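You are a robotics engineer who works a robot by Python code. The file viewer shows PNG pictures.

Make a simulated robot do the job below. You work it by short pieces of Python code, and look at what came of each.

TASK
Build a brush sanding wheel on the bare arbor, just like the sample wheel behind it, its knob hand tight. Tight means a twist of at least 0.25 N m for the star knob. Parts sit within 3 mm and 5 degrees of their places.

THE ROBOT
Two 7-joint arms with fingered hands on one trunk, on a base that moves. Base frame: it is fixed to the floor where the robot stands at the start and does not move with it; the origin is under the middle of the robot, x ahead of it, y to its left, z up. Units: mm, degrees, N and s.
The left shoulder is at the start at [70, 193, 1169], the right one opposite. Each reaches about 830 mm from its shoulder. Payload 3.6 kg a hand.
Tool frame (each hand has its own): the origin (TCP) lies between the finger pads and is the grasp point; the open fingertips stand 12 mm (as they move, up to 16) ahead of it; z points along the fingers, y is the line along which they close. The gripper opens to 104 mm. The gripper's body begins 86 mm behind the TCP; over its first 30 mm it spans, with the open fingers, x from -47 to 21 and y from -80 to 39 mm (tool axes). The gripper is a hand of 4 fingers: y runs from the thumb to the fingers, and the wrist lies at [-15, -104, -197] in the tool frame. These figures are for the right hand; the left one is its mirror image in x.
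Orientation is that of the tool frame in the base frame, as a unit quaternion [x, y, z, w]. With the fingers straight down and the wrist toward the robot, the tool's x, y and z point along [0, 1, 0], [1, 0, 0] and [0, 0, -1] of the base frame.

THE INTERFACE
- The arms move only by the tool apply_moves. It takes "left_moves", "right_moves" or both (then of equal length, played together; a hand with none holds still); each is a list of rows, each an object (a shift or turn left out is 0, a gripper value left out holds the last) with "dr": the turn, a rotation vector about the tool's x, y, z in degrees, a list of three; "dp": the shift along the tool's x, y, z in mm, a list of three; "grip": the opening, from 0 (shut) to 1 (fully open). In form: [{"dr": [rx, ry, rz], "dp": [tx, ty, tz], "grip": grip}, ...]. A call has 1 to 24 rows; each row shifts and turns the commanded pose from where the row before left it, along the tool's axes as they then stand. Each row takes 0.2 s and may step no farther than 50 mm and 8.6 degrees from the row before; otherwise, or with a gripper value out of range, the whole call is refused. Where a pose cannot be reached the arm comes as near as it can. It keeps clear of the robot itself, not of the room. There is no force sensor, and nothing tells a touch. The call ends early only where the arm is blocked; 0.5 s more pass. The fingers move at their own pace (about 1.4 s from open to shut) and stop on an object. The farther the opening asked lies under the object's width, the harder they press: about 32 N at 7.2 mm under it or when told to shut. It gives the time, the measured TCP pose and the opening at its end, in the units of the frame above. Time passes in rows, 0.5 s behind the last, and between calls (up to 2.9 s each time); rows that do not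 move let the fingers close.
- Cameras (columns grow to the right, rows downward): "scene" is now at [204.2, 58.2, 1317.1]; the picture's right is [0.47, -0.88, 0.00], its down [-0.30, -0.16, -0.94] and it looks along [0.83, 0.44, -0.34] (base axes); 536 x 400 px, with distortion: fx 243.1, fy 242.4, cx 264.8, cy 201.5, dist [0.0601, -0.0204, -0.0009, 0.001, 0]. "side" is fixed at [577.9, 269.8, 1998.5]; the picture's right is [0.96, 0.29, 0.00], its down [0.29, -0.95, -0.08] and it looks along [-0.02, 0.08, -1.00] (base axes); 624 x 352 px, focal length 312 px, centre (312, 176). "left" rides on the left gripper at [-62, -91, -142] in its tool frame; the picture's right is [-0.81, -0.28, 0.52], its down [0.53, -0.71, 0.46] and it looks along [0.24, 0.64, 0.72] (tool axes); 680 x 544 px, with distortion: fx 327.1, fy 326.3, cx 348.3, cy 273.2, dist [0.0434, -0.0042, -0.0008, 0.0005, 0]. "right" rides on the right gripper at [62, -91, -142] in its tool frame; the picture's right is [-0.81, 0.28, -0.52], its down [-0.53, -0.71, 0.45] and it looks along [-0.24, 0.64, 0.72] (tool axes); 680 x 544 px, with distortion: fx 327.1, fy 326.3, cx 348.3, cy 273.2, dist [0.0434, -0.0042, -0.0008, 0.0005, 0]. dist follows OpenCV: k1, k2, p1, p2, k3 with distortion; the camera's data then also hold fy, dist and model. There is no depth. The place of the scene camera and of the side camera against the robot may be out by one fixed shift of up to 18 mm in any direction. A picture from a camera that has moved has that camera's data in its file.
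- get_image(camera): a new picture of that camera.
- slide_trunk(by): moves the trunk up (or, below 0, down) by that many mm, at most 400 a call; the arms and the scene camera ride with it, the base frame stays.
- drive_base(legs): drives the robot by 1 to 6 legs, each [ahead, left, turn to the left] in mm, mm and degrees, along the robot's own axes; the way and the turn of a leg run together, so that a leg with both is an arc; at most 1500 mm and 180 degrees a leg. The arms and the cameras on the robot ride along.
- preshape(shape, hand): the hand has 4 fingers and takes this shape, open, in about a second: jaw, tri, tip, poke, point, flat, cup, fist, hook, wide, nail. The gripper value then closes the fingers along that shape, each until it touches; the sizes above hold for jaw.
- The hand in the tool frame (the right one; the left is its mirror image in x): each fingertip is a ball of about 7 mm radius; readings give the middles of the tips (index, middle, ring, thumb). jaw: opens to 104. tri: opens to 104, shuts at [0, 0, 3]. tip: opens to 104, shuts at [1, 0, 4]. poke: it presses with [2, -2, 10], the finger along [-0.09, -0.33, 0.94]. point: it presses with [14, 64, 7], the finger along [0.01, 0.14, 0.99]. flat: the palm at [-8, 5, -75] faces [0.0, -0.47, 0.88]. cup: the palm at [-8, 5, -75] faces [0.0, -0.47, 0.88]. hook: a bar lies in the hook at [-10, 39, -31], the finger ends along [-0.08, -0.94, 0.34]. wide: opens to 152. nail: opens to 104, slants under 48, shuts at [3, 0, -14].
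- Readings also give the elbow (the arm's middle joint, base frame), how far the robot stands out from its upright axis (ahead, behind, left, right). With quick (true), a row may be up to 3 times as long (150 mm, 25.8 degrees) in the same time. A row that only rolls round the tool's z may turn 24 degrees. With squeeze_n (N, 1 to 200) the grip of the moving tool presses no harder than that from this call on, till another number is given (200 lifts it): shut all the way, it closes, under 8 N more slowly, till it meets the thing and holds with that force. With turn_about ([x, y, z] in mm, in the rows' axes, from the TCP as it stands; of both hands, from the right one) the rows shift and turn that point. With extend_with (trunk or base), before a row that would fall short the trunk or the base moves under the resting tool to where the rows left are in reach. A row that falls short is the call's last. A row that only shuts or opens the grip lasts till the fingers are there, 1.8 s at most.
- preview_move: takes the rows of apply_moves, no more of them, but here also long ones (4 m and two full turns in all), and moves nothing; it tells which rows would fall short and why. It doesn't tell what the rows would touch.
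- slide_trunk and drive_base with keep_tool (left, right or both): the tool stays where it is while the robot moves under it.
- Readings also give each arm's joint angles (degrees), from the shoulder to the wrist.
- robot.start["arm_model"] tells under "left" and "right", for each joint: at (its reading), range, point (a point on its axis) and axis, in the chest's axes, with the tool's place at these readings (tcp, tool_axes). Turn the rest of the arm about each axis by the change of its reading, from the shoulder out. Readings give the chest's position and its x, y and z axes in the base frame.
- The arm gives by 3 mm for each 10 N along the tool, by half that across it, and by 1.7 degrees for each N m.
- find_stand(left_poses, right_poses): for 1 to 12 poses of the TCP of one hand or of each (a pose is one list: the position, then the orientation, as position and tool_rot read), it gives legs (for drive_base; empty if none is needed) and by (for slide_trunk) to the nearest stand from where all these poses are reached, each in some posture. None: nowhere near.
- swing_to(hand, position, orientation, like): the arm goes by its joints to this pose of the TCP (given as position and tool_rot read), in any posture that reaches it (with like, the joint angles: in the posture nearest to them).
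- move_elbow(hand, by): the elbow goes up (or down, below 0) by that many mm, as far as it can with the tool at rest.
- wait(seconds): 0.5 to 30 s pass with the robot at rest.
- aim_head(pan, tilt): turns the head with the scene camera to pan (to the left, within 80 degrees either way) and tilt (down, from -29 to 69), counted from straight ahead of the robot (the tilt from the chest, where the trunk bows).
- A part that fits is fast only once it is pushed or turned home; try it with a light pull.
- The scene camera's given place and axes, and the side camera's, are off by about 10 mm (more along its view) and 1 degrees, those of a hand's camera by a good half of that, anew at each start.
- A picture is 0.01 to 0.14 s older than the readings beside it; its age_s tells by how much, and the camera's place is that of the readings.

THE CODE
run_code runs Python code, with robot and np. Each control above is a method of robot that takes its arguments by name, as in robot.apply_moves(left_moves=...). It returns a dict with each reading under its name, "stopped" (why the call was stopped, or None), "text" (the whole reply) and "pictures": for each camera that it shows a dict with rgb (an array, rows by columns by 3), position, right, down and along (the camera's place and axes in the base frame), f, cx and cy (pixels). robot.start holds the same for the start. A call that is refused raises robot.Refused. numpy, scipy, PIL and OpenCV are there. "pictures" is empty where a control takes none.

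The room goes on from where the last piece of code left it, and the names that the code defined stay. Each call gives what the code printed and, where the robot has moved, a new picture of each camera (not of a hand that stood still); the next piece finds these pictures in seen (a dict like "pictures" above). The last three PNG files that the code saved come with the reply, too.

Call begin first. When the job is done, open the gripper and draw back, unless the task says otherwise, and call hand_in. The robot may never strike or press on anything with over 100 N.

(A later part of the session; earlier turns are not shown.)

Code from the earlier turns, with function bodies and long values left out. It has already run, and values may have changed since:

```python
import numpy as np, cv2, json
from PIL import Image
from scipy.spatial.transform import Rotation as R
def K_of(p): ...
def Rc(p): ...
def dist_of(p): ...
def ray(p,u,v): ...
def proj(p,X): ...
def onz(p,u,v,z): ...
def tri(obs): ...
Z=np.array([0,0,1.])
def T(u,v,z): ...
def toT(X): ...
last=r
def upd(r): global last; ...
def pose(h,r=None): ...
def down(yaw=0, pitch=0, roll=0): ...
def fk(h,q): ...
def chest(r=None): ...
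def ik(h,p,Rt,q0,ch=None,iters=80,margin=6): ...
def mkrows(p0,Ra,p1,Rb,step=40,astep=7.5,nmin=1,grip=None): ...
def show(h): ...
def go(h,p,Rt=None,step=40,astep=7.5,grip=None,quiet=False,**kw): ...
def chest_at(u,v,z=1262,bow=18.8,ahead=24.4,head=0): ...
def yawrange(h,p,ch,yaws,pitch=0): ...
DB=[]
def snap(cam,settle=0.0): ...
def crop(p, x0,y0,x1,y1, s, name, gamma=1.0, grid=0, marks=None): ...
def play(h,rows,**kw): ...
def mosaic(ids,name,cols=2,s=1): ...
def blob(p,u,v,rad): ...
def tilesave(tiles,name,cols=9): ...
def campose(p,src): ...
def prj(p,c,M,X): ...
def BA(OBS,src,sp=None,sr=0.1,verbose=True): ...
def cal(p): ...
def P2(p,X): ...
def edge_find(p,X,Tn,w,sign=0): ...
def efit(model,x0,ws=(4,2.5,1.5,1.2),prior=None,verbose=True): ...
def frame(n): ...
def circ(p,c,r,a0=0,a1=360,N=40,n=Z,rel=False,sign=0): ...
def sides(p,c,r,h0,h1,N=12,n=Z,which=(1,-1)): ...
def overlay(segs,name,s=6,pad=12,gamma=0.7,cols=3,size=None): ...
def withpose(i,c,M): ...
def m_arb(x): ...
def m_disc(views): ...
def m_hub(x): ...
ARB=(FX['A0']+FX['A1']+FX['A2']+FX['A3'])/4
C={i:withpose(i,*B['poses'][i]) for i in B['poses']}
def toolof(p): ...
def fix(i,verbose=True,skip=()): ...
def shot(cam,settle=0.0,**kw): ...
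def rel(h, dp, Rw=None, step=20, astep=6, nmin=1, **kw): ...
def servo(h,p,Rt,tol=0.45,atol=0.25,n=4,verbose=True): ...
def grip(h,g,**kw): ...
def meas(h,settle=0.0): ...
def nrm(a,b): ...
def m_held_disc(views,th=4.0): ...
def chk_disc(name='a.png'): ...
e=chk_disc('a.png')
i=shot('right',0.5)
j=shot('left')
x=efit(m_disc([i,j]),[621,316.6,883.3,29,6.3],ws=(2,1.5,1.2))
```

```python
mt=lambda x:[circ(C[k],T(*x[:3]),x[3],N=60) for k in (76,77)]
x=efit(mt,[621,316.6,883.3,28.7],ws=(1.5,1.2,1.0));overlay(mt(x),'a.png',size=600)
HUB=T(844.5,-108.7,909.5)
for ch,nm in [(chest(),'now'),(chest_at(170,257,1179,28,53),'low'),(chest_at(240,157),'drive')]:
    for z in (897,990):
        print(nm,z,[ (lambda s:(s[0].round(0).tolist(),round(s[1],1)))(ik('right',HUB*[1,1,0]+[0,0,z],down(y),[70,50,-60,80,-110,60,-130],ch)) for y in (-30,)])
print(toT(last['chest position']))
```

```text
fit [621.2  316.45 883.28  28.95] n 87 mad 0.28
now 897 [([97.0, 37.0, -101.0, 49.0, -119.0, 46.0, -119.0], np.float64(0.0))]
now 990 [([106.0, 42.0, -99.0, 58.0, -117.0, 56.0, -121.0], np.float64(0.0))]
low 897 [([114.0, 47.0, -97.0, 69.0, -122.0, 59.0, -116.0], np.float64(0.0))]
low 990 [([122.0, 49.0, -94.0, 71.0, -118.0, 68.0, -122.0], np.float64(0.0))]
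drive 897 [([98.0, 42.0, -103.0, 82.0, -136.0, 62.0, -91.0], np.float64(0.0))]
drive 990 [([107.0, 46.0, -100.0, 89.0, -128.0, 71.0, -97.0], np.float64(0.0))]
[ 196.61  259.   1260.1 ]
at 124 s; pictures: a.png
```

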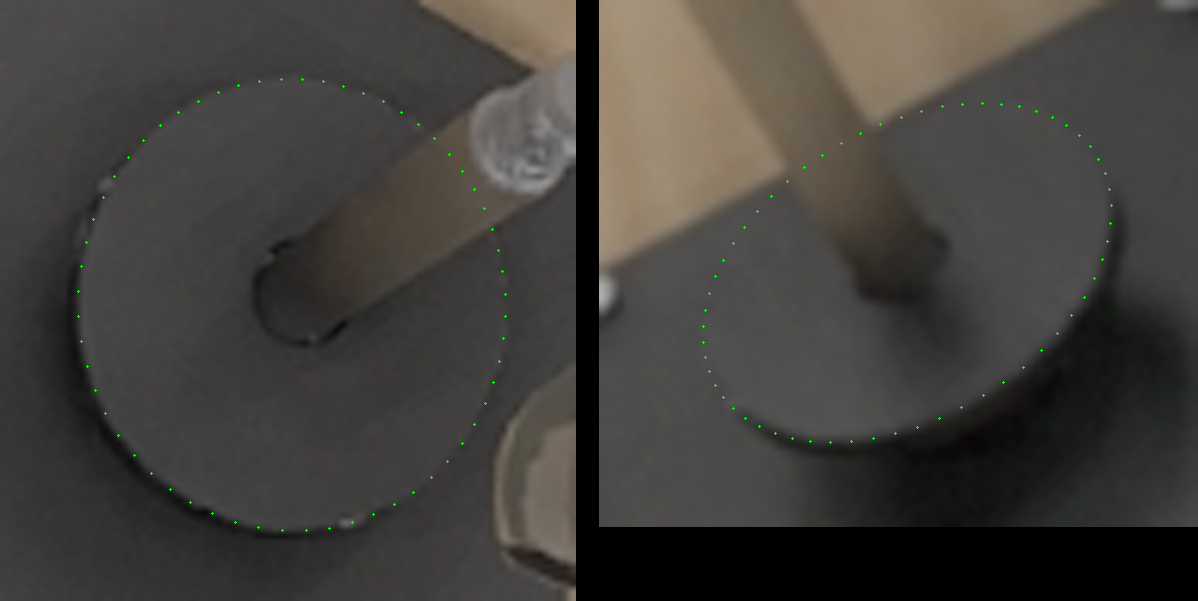

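```python
rel('right',[0,0,25])
go('right',T(660,80,1030),down(-10),step=30,grip=0.8)
go('right',T(800,-85,985),down(-30),step=25)
i1=shot('right',0.5)
go('right',T(844,-108.7,945),down(-30),step=15)
i2=shot('right',0.5)
def m_hubv(views,rim=True):
    def m(x):
        u,v,z,ang=x[:4];n=nrm(*x[4:6]) if len(x)>4 else Z;out=[];c=T(u,v,z);a,b,n=frame(n)
        for i in views:
            p=C[i];out+=[circ(p,c,29,N=48,n=n),circ(p,c-60*n,29,-70,70,16,rel=True,n=n)]+sides(p,c,29,-57,-3,n=n)+[circ(p,c,6.9,-80,80,10,rel=True,n=n)]
            for k in range(6):
                t=np.radians(ang+60*k); out+=[circ(p,c+21.1*(np.cos(t)*a+np.sin(t)*b),4.55,-80,80,8,rel=True,n=n)]
        return out
    return m
for v in ([i1],[i2],[i1,i2],[i1,i2,18,19]):
    xh=efit(m_hubv(v),[844.5,-108.7,909.5,0.9],ws=(3,2,1.2))
overlay(m_hubv([i1,i2])(xh),'a.png',size=600)
```

```text
right T [ 658.62   79.11 1026.4 ] yaw -9.9 z [-0.001, 0.002, -1.0] gap 83.3 q [108.2, 54.9, -95.4, 122.5, -130.3, 78.7, -96.9] t 126.4
   err [-1.38 -0.89 -3.6 ] 0.17 deg
right T [800.87 -87.22 987.5 ] yaw -30.3 z [-0.002, -0.005, -1.0] gap 83.4 q [103.5, 49.1, -95.2, 76.3, -126.0, 63.6, -111.0] t 128.6
   err [ 0.87 -2.22  2.5 ] 0.41 deg
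fix 78 right [] [0. 0. 0. 0. 0. 0.] res None
right T [ 842.6  -107.86  944.5 ] yaw -30.0 z [-0.004, -0.002, -1.0] gap 83.4 q [98.6, 40.2, -94.5, 54.9, -122.0, 53.4, -121.1] t 130.5
   err [-1.4   0.84 -0.5 ] 0.23 deg
fix 79 right [] [0. 0. 0. 0. 0. 0.] res None
fit [ 843.45 -108.61  909.38    0.84] n 130 mad 0.10
fit [ 844.41 -108.52  909.38    0.75] n 122 mad 0.17
fit [ 844.5  -109.37  907.95    0.77] n 256 mad 0.38
fit [ 844.45 -108.63  909.33    0.86] n 439 mad 0.26
at 131 s; pictures: scene, right, side, a.png
```

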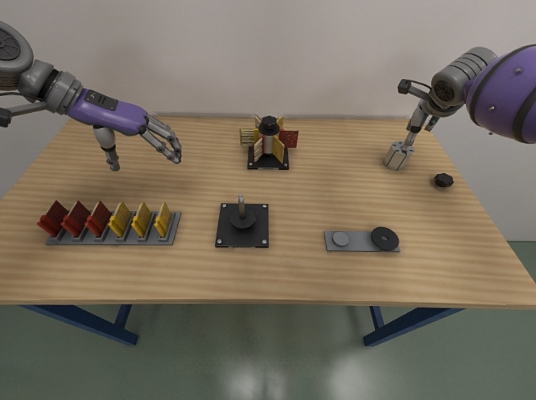

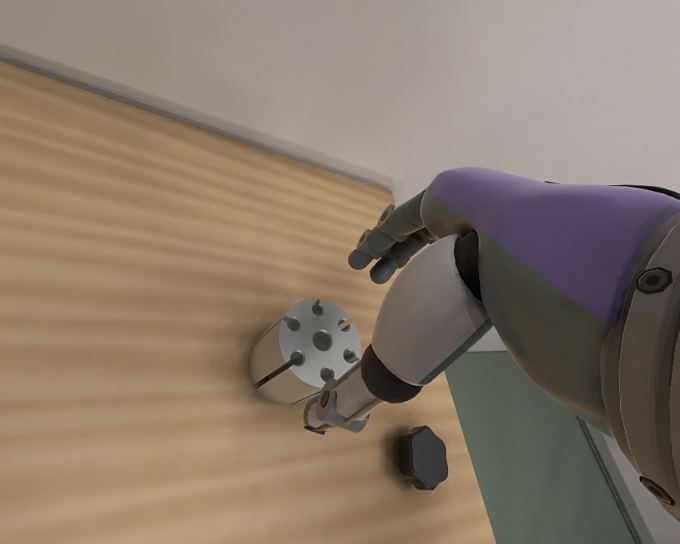

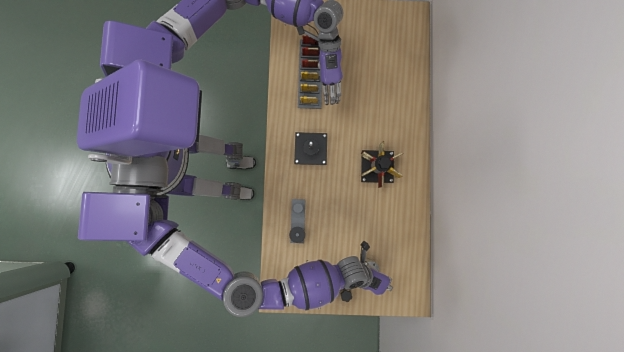

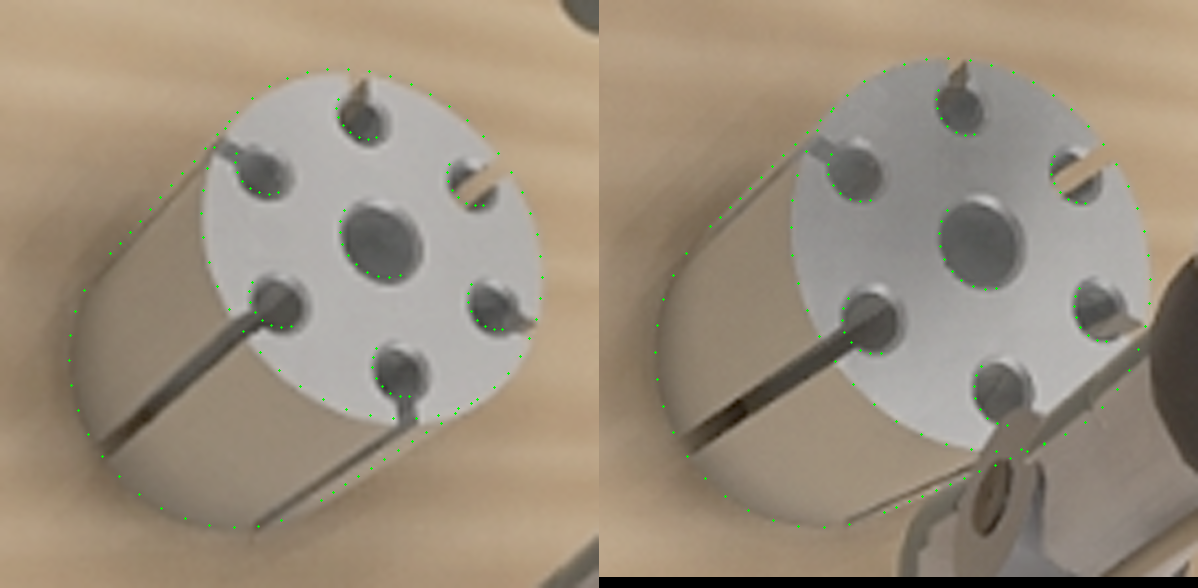

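```python
def hub_in_view(i,guess,tilt=False,ws=(3,2,1.2)):
    g=list(guess)[:4]+([0,0] if tilt else [])
    return efit(m_hubv([i]),g,ws=ws)
x=hub_in_view(i2,[844.4,-108.5,909.4,0.8]);tp,tR=toolof(C[i2])
rel('right',T(*x[:3])+[0,0,-11]-tp,down(-30)*tR.inv(),step=10)
i=shot('right',0.5,verbose=False);x=hub_in_view(i,x);tp,tR=toolof(C[i]);d=T(*x[:3])+[0,0,-11]-tp;print(toT(d))
if np.linalg.norm(d)>1.2:
    rel('right',d*0.8)
    i=shot('right',0.5,verbose=False);x=hub_in_view(i,x);tp,tR=toolof(C[i]);d=T(*x[:3])+[0,0,-11]-tp;print(toT(d))
grip('right',0.63)
grip('right',0.0,squeeze_n=25)
i=shot('right',1.0,verbose=False);x=hub_in_view(i,x,True);tp,tR=toolof(C[i]);print(tR.inv().apply(T(*x[:3])-tp),last['right_fingertips'])
overlay(m_hubv([i])(x),'a.png',size=700,pad=30)
```

```text
fit [ 844.41 -108.52  909.38    0.75] n 122 mad 0.17
fit [ 843.93 -109.14  910.89    1.17] n 84 mad 0.19
[-0.25  0.82 -0.22]
  gap 64.9 [[9.3, 39.5, 3.9], [-9.3, 40.2, 3.2], [-24.5, -7.3, -55.5], [0.3, -39.6, 2.5]]
  gap 47.2 [[8.2, 30.0, 4.3], [-8.8, 30.0, 3.8], [-25.0, -7.1, -57.1], [-0.5, -31.7, 2.9]]
fit [ 846.21 -109.73  909.66    0.38    0.99    1.16] n 86 mad 0.29
[ 0.62  0.63 -9.82] [[9.5, 30.4, 3.6], [-8.8, 30.0, 3.8], [-24.8, -5.3, -64.8], [-0.5, -31.7, 2.9]]
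at 136 s; pictures: scene, right, side, a.png
```

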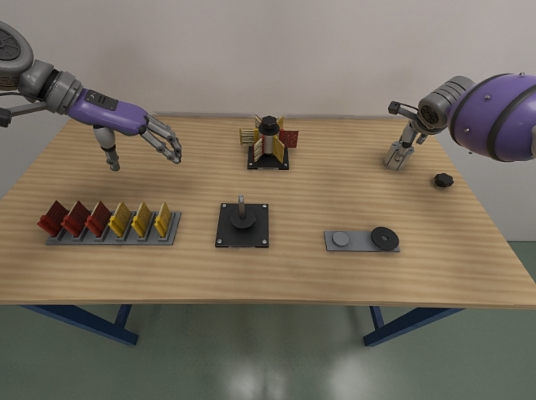

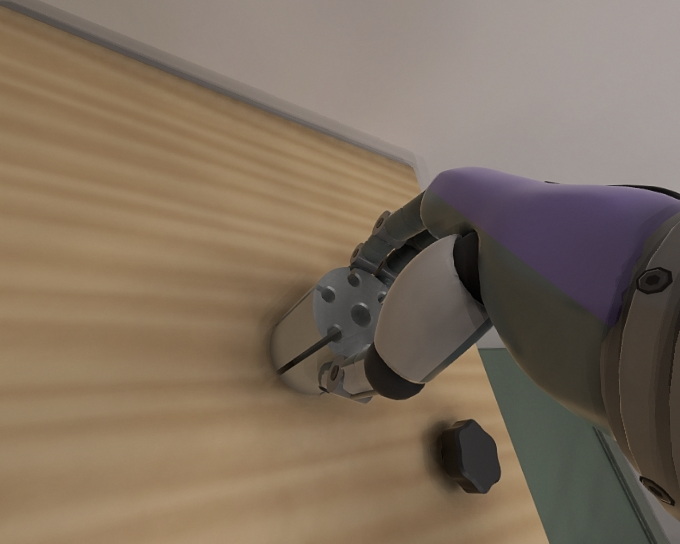

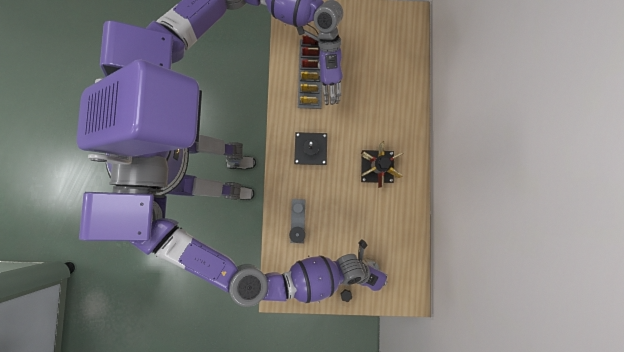

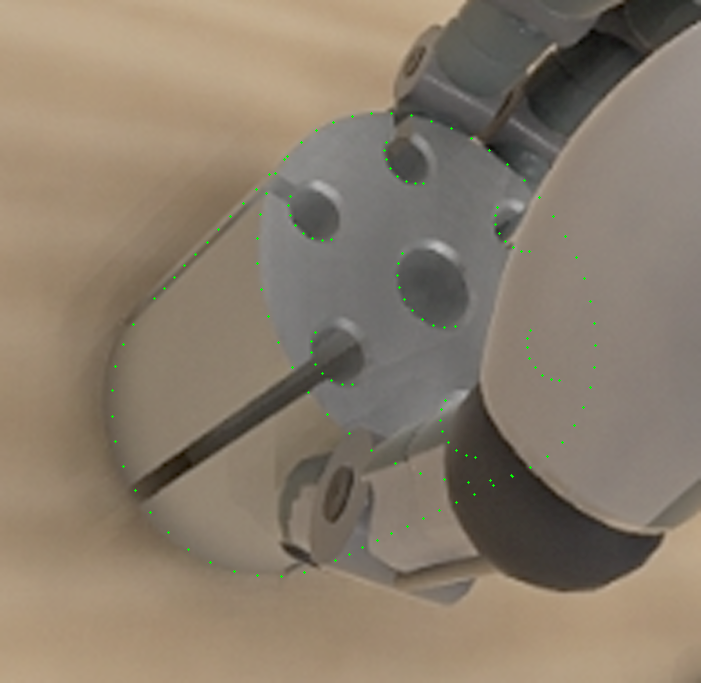

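```python
i0=i
rel('right',[0,0,20],step=4)
i=shot('right',0.8,verbose=False)
a=crop(C[i0],250,230,420,420,4,None);b=crop(C[i],250,230,420,420,4,None);Image.fromarray(np.hstack([a,b])).save('a.png');show('right')
```

```text
right T [ 842.5  -108.25  917.9 ] yaw -30.3 z [-0.003, 0.003, -1.0] gap 41.6 q [95.7, 38.5, -94.7, 51.7, -122.8, 50.1, -120.2] t 138.6
at 139 s; pictures: scene, right, side, a.png
```

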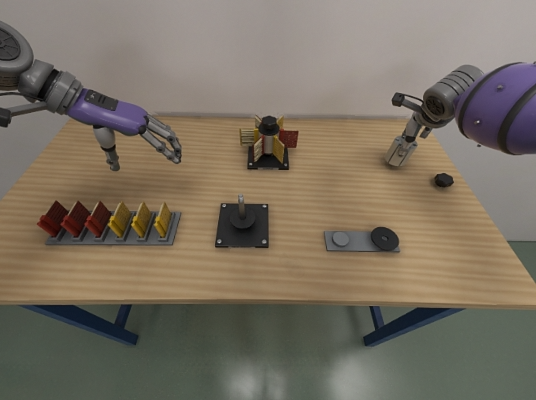

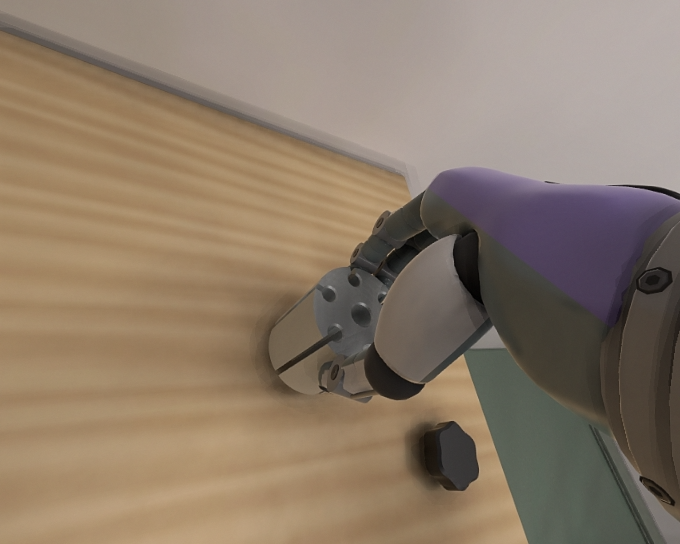

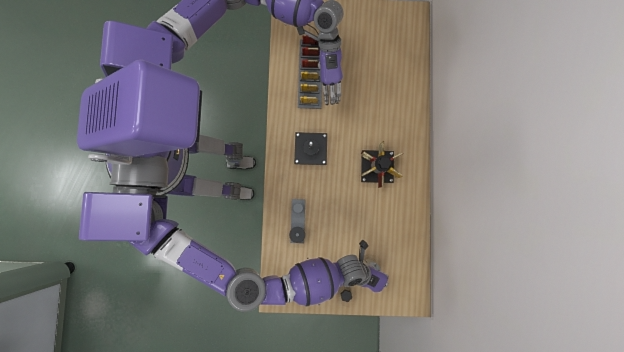

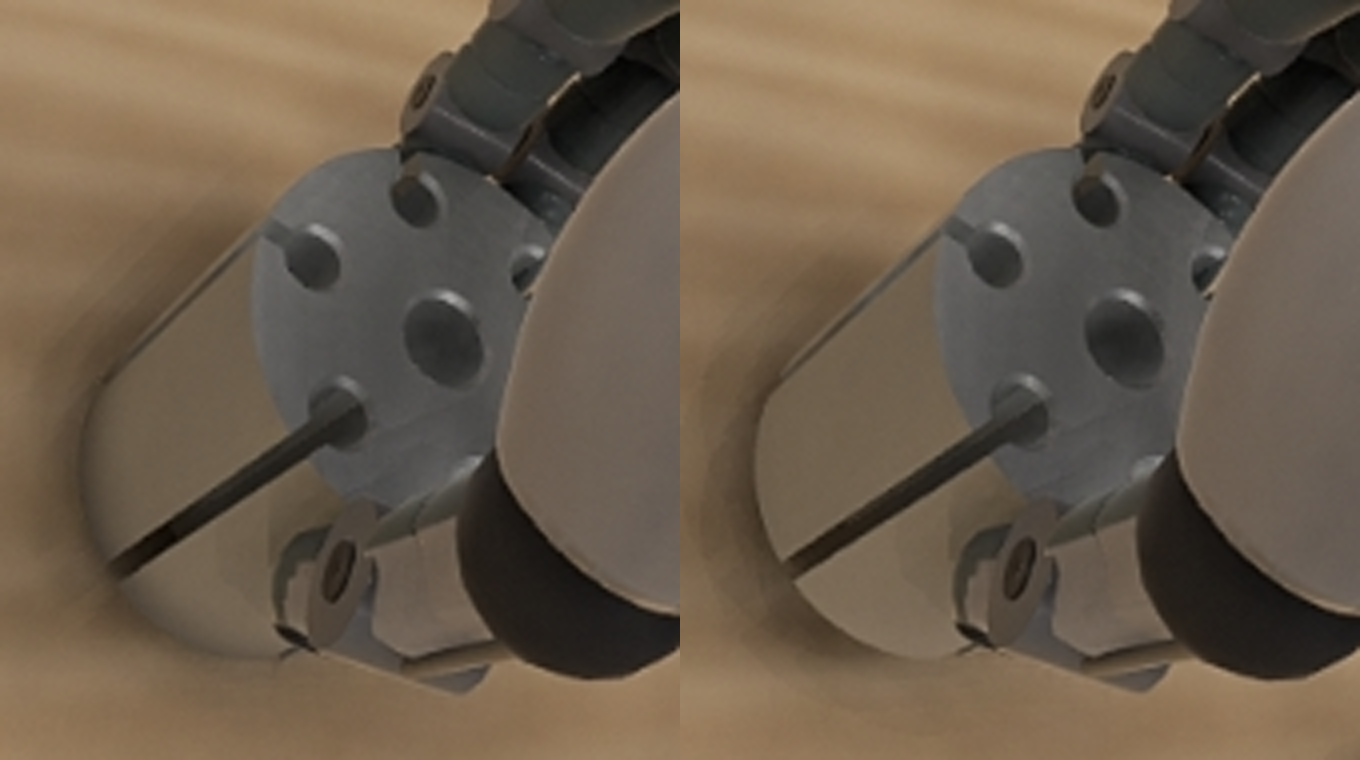

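```python
rel('right',[0,0,60],step=15)
go('right',T(680,60,1035),down(-10),step=20)
go('right',ARB+[0,0,1030],down(0),step=18)
# mask of the hand's own fingers in its camera
def polymask(poly):
    m=np.zeros((544,680),np.uint8);cv2.fillPoly(m,[np.array(poly,np.int32)],1);return m
MK_HUB=polymask([(316,365),(335,351),(345,352),(368,340),(374,305),(384,280),(372,272),(346,268),(345,200),(680,150),(680,544),(380,544),(372,405),(316,393)])
_edge_find=edge_find
def edge_find(p,X,Tn,w,sign=0):
    e,n,ok=_edge_find(p,X,Tn,w,sign)
    if p.get('mask') is not None:
        ok=ok&(p['mask'][np.clip(e[:,1].round().astype(int),0,543),np.clip(e[:,0].round().astype(int),0,679)]==0)
    return e,n,ok
i=shot('right',0.8);C[i]['mask']=MK_HUB;tp,tR=toolof(C[i]);j=shot('left')
g=np.r_[toT(tp+tR.apply([0.6,0.6,-9.8])),30.8,0,0]
x=efit(m_hubv([i]),g,ws=(3,2,1.2));print(x[:3]-toT(ARB))
x=efit(m_hubv([i,j]),x,ws=(3,2,1.2));print(x[:3]-toT(ARB))
overlay(m_hubv([i,j])(x),'a.png',size=700,pad=30)
```

```text
right T [ 681.14   59.89 1034.4 ] yaw -10.0 z [0.007, -0.003, -1.0] gap 40.9 q [108.8, 56.2, -94.5, 118.2, -128.8, 76.0, -102.0] t 142.7
   err [ 1.14 -0.11 -0.6 ] 0.41 deg
right T [ 617.74  317.76 1030.9 ] yaw -0.0 z [-0.001, 0.002, -1.0] gap 40.9 q [107.5, 15.0, -93.9, 112.6, -129.3, 91.7, -81.7] t 146.2
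   err [-3.27  1.13  0.9 ] 0.12 deg
fix 83 right ['A0', 'A1', 'A3', 'S0'] [-0.39  0.02 -0.    0.02  0.03 -0.05] res 0.16
fix 84 left ['A0', 'A1'] [ 0.15  0.3   0.17  0.02 -0.03  0.04] res 0.28
fit [ 618.72  318.29 1039.39   30.39    1.35   -1.8 ] n 69 mad 0.14
[  -2.29    1.67 1039.39]
fit [ 618.75  318.22 1039.25   29.89    2.07   -1.11] n 165 mad 0.35
[  -2.26    1.6  1039.25]
at 147 s; pictures: scene, right, side, a.png
```

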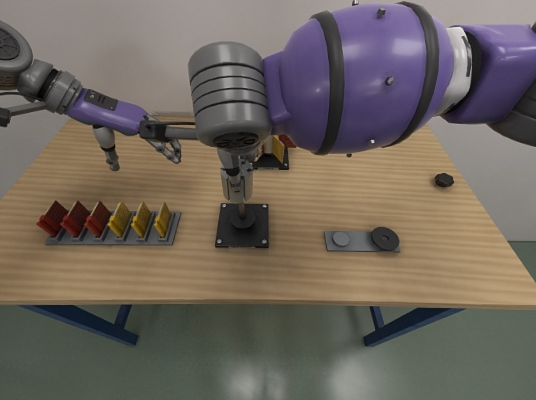

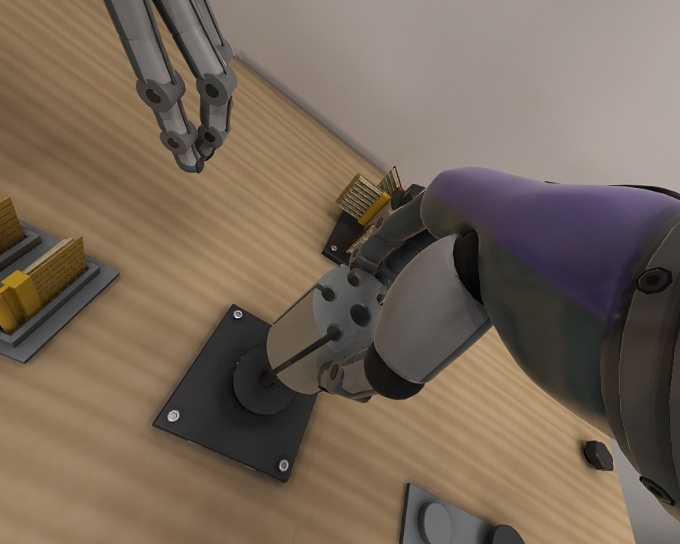

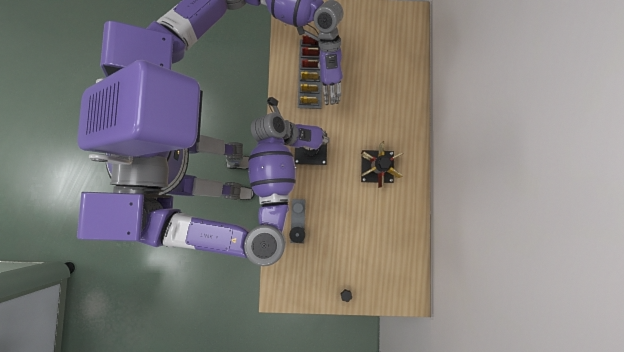

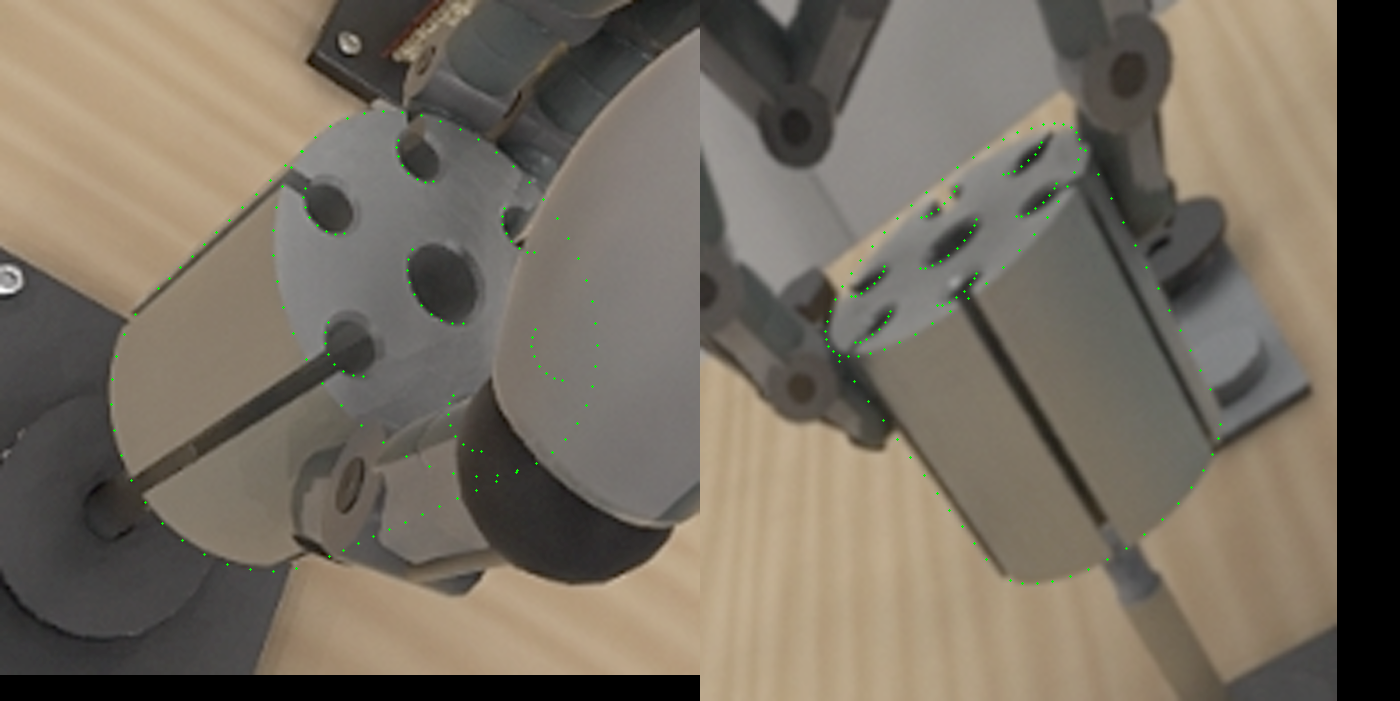

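```python
def rot_between(a,b):
    v=np.cross(a,b);s=np.linalg.norm(v)
    return R.identity() if s<1e-9 else R.from_rotvec(v/s*np.arctan2(s,a@b))
HC=tR.inv().apply(T(*x[:3])-tp);HN=tR.inv().apply(nrm(*x[4:6]))
def chk_hub(name='a.png'):
    global HC,HN
    i=shot('right',0.6,verbose=False);C[i]['mask']=MK_HUB;tp,tR=toolof(C[i]);j=shot('left',verbose=False)
    n=toT(tR.apply(HN))
    x=efit(m_hubv([i,j]),np.r_[toT(tp+tR.apply(HC)),30.2,np.degrees(np.arctan(n[:2]/n[2]))],ws=(2.5,1.5,1.2),verbose=False)
    c=T(*x[:3]);n=nrm(*x[4:6]);HC=tR.inv().apply(c-tp);HN=tR.inv().apply(n)
    print('top',toT(c-ARB),'bottom',toT(c-60*n-ARB),'ang/tilt',x[3:],'HC',HC,'tcp z %.1f'%tp[2])
    overlay(m_hubv([i,j])(x),name,size=700,pad=30)
    return tp,c,n
def align(h,tp,c,n,ctgt,gain=1.0,**kw):
    Rw=R.from_rotvec(rot_between(n,Z).as_rotvec()*gain)
    cn=tp+Rw.apply(c-tp); d=ctgt-cn; d0=ctgt-c
    d=d-(1-gain)*d0*[1,1,0]
    return rel(h,d,Rw,**kw)
align('right',tp,T(*x[:3]),nrm(*x[4:6]),ARB+[0,0,1029],step=5)
tp,c,n=chk_hub()
```

```text
top [   0.46   -1.47 1028.71] bottom [  0.85  -0.38 968.72] ang/tilt [29.61 -0.38 -1.05] HC [ 0.25  0.16 -8.51] tcp z 1020.2
at 149 s; pictures: scene, right, side, a.png
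```

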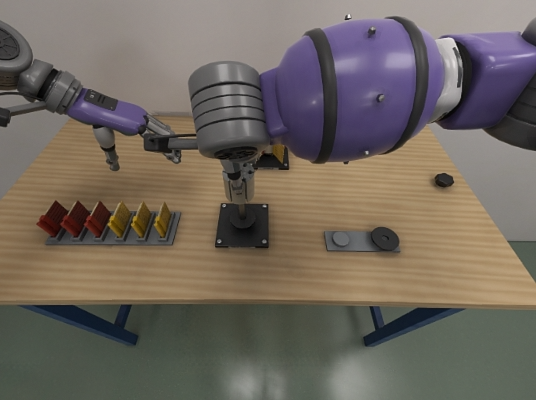

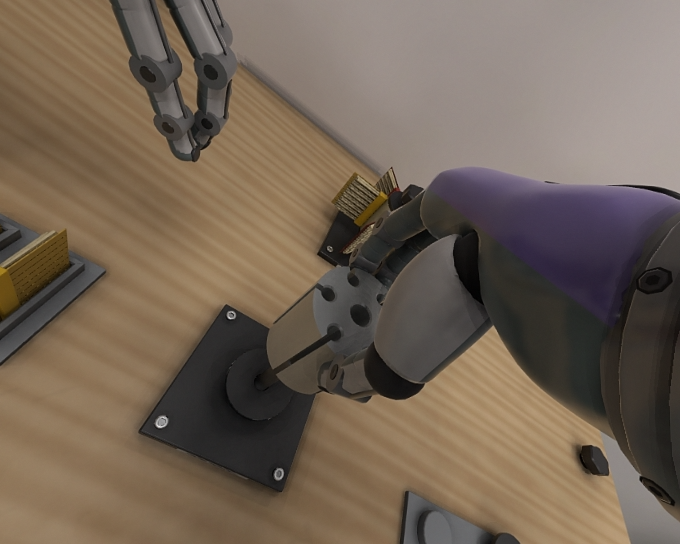

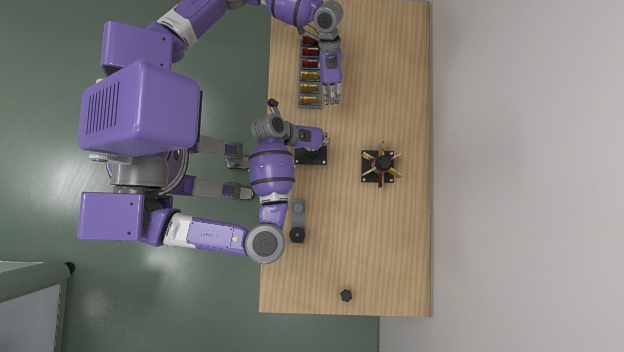

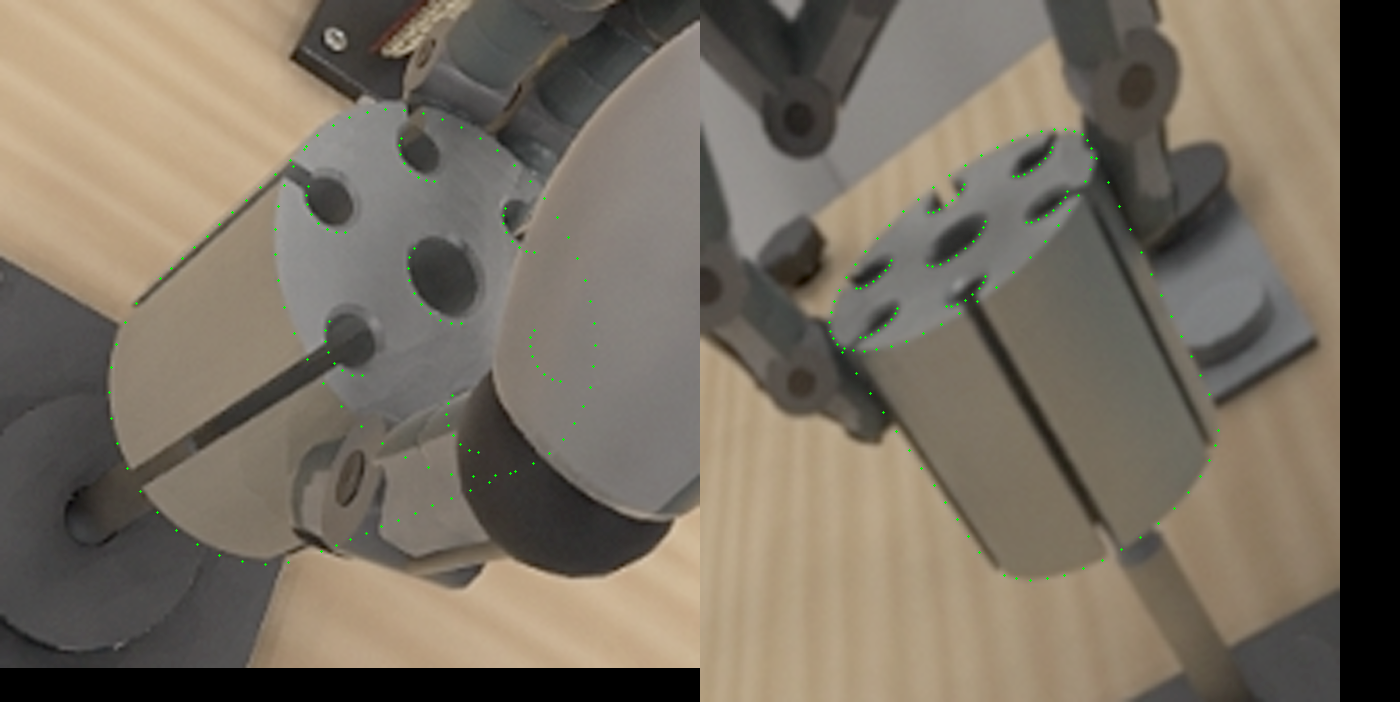

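```python
i,j=len(DB)-2,len(DB)-1
fix(i);fix(j);C[i]['mask']=MK_HUB
for v in ([i],[j]):
    x=efit(m_hubv(v),np.r_[toT(c),30,0,-0.5],ws=(3,2,1.5,1.2));print(x[:3]-toT(ARB),toT(T(*x[:3])-60*nrm(*x[4:])-ARB))
segs=[]
for k in (i,j): segs+=sides(C[k],ARB,6,890,945)+[circ(C[k],ARB+[0,0,883.3],29)]
overlay(segs,'a.png',size=700)
```

```text
fix 85 right ['A0', 'A1', 'A3', 'S0'] [ 0.06  0.69 -0.22  0.12  0.01  0.  ] res 0.11
fix 86 left ['A0', 'A1'] [ 0.16  0.29  0.18  0.02 -0.03  0.04] res 0.29
fit [ 621.78  315.99 1029.77   30.48   -0.51   -0.91] n 69 mad 0.12
[   0.76   -0.63 1029.77] [  1.29   0.32 969.78]
fit [ 621.38  313.96 1028.15   30.03   -0.47   -0.91] n 134 mad 0.17
[   0.36   -2.67 1028.15] [  0.85  -1.71 968.16]
at 149 s; pictures: a.png
```

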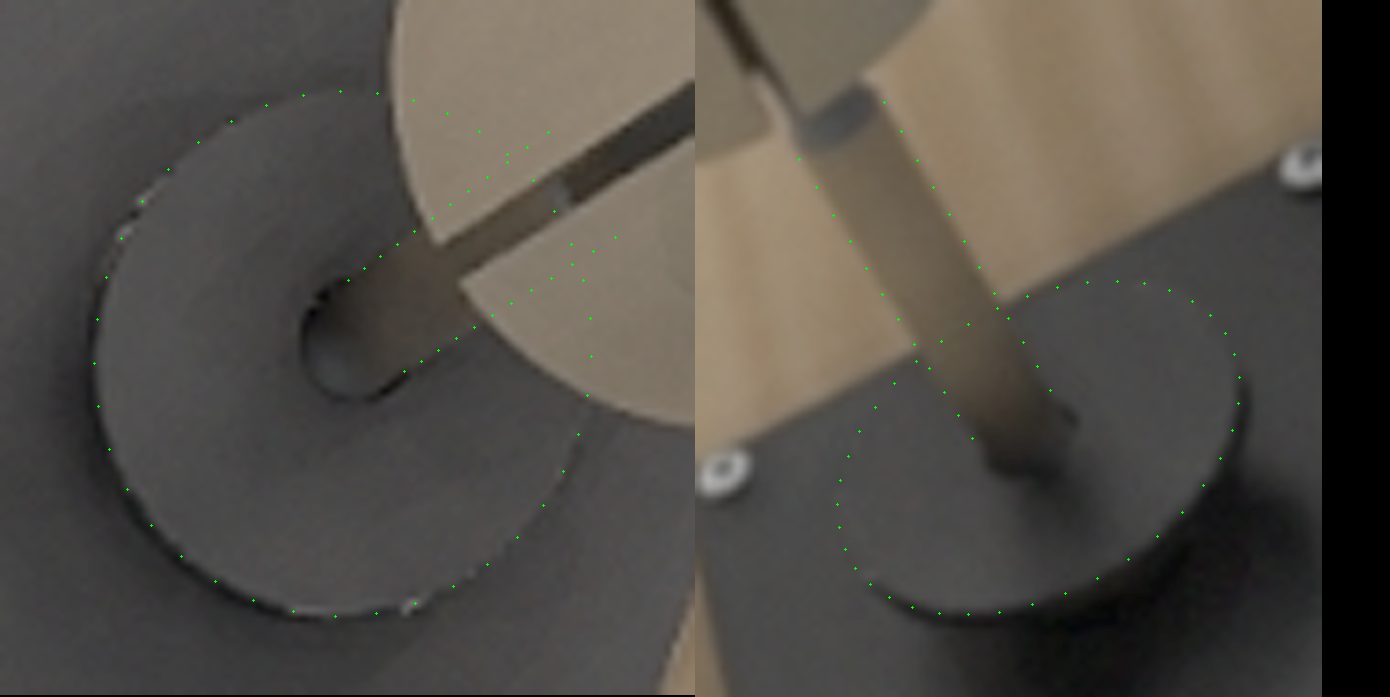

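```python
n=nrm(-0.5,-0.9);c=ARB+T(0.5,-1.0,1029.2)
align('right',tp,c,n,ARB+[0,0,1027],gain=0.8,step=3)
tp,c,n=chk_hub()
b=c-60*n-ARB
if np.hypot(b[0],b[1])<1.4:
    rel('right',[-b[0]*.6,-b[1]*.6,-12],step=2)
    tp,c,n=chk_hub()
```

```text
top [   0.08    0.09 1026.64] bottom [  1.18  -0.4  966.66] ang/tilt [28.73 -1.05  0.47] HC [ 0.52  0.29 -8.35] tcp z 1018.3
top [   0.52    0.15 1015.55] bottom [  1.32  -0.39 955.56] ang/tilt [29.39 -0.76  0.52] HC [ 0.14 -0.11 -8.44] tcp z 1007.1
at 152 s; pictures: scene, right, side, a.png
```

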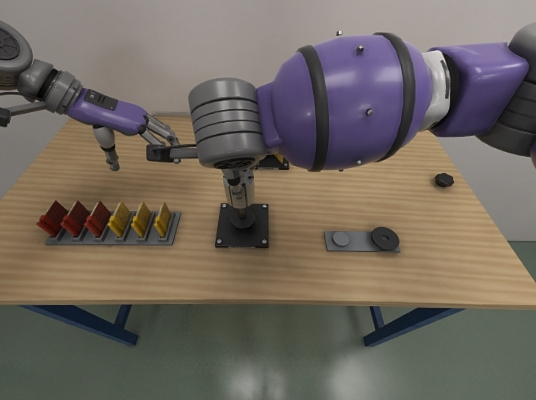

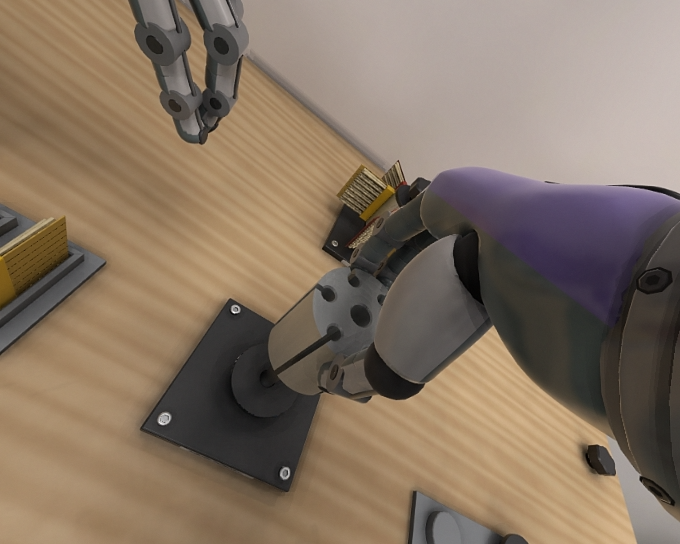

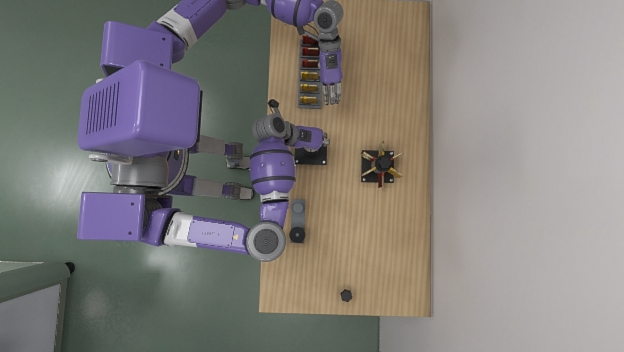

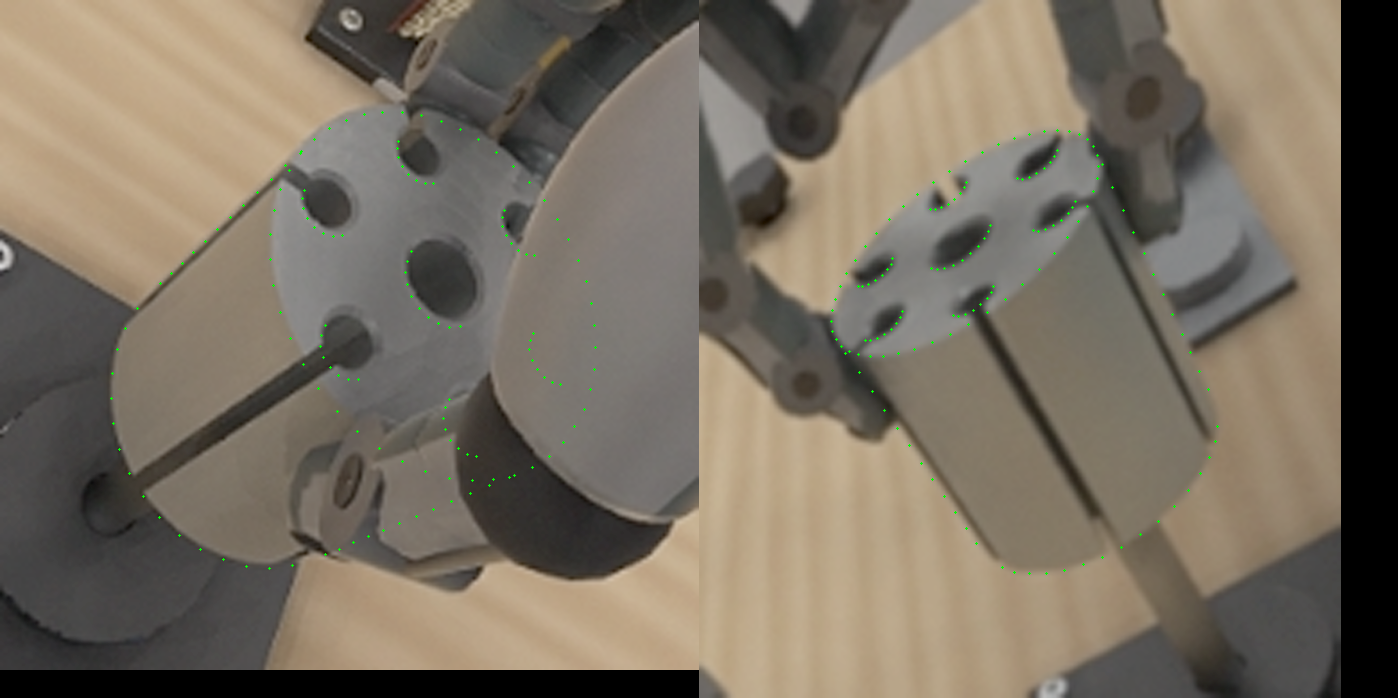

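```python
align('right',tp,c,n,ARB+[0,0,1013],gain=0.8,step=2)
tp,c,n=chk_hub()
b=c-60*n-ARB
rel('right',[-b[0]*.7,-b[1]*.7,-10],step=2)
tp,c,n=chk_hub()
```

```text
top [   0.8    -1.43 1012.76] bottom [  0.21  -1.84 952.76] ang/tilt [28.98  0.56  0.39] HC [-0.25 -0.02 -8.18] tcp z 1004.6
top [  -0.25    0.91 1001.51] bottom [ -0.15  -0.42 941.52] ang/tilt [29.51 -0.1   1.27] HC [ 0.85 -0.05 -9.09] tcp z 992.4
at 156 s; pictures: scene, right, side, a.png
```

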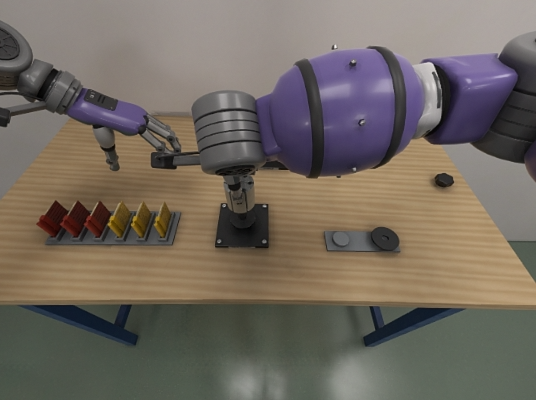

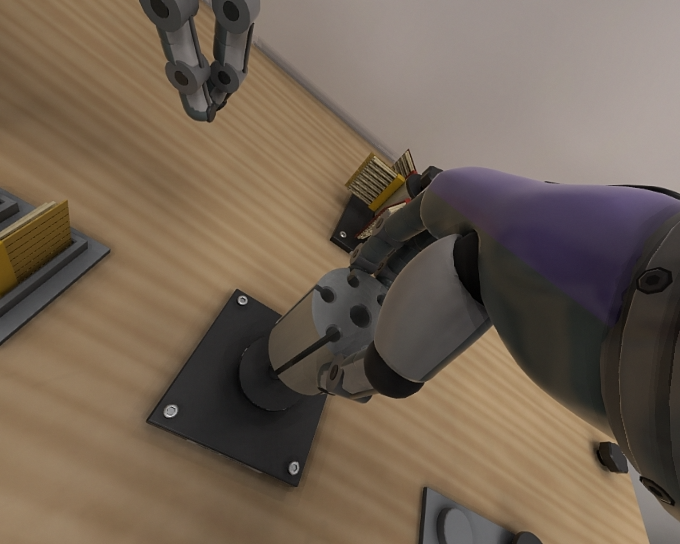

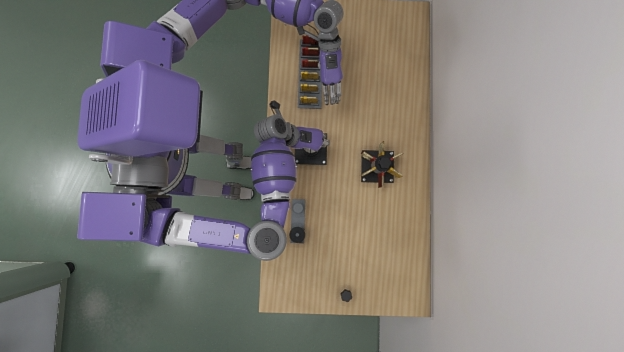

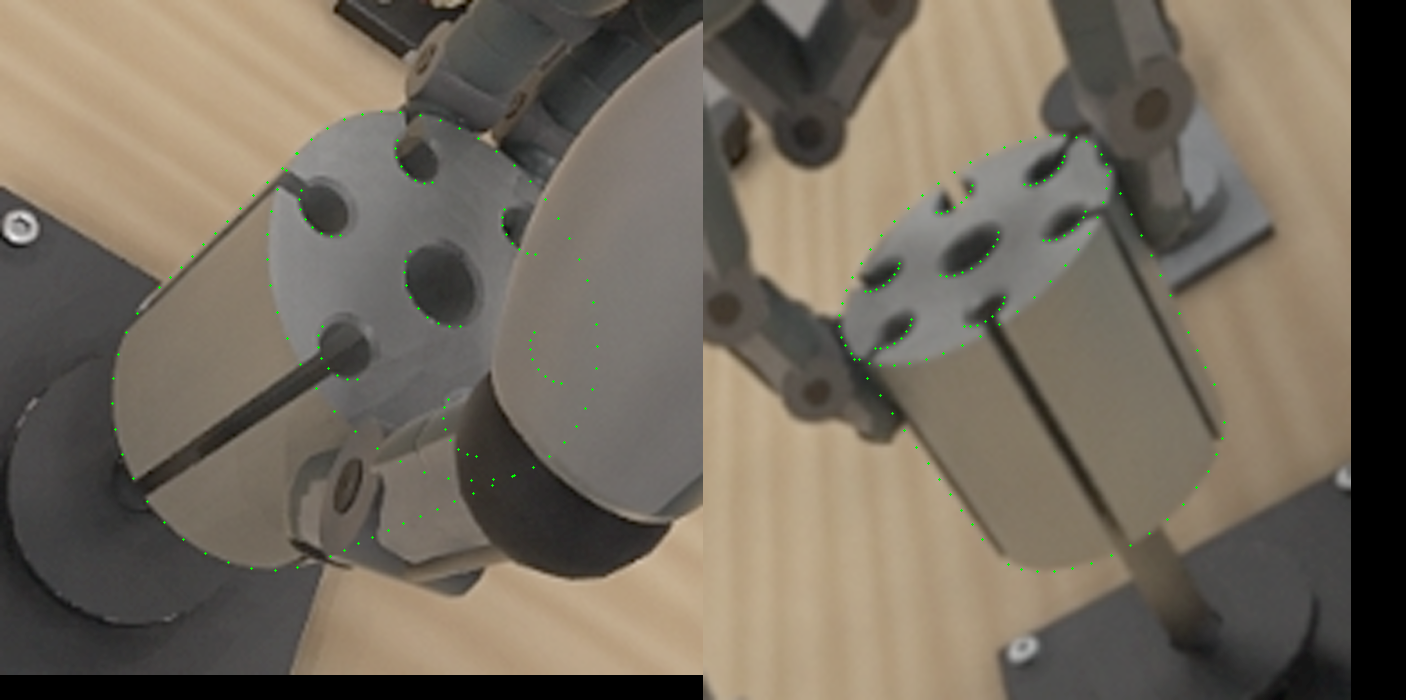

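```python
for zt in (982,962,946):
    e=c-ARB; z0=c[2]
    rel('right',[-e[0]*.6,-e[1]*.6,zt-z0],step=3.5)
    tp,c,n=chk_hub()
    if c[2]>zt+3 or abs(HC[2]+8.7)>2: print('unexpected');break
```

```text
top [ -0.2    0.77 981.77] bottom [  0.09   0.   921.77] ang/tilt [31.32 -0.28  0.73] HC [ 1.18 -0.35 -9.33] tcp z 972.5
top [  0.12   0.03 962.21] bottom [  0.11   0.22 902.21] ang/tilt [30.48  0.01 -0.19] HC [ 1.19 -0.28 -9.03] tcp z 953.2
top [ -0.23   0.14 947.16] bottom [ -0.12   0.25 887.16] ang/tilt [29.93 -0.1  -0.11] HC [ 1.48 -0.15 -9.25] tcp z 937.9
at 162 s; pictures: scene, right, side, a.png
```

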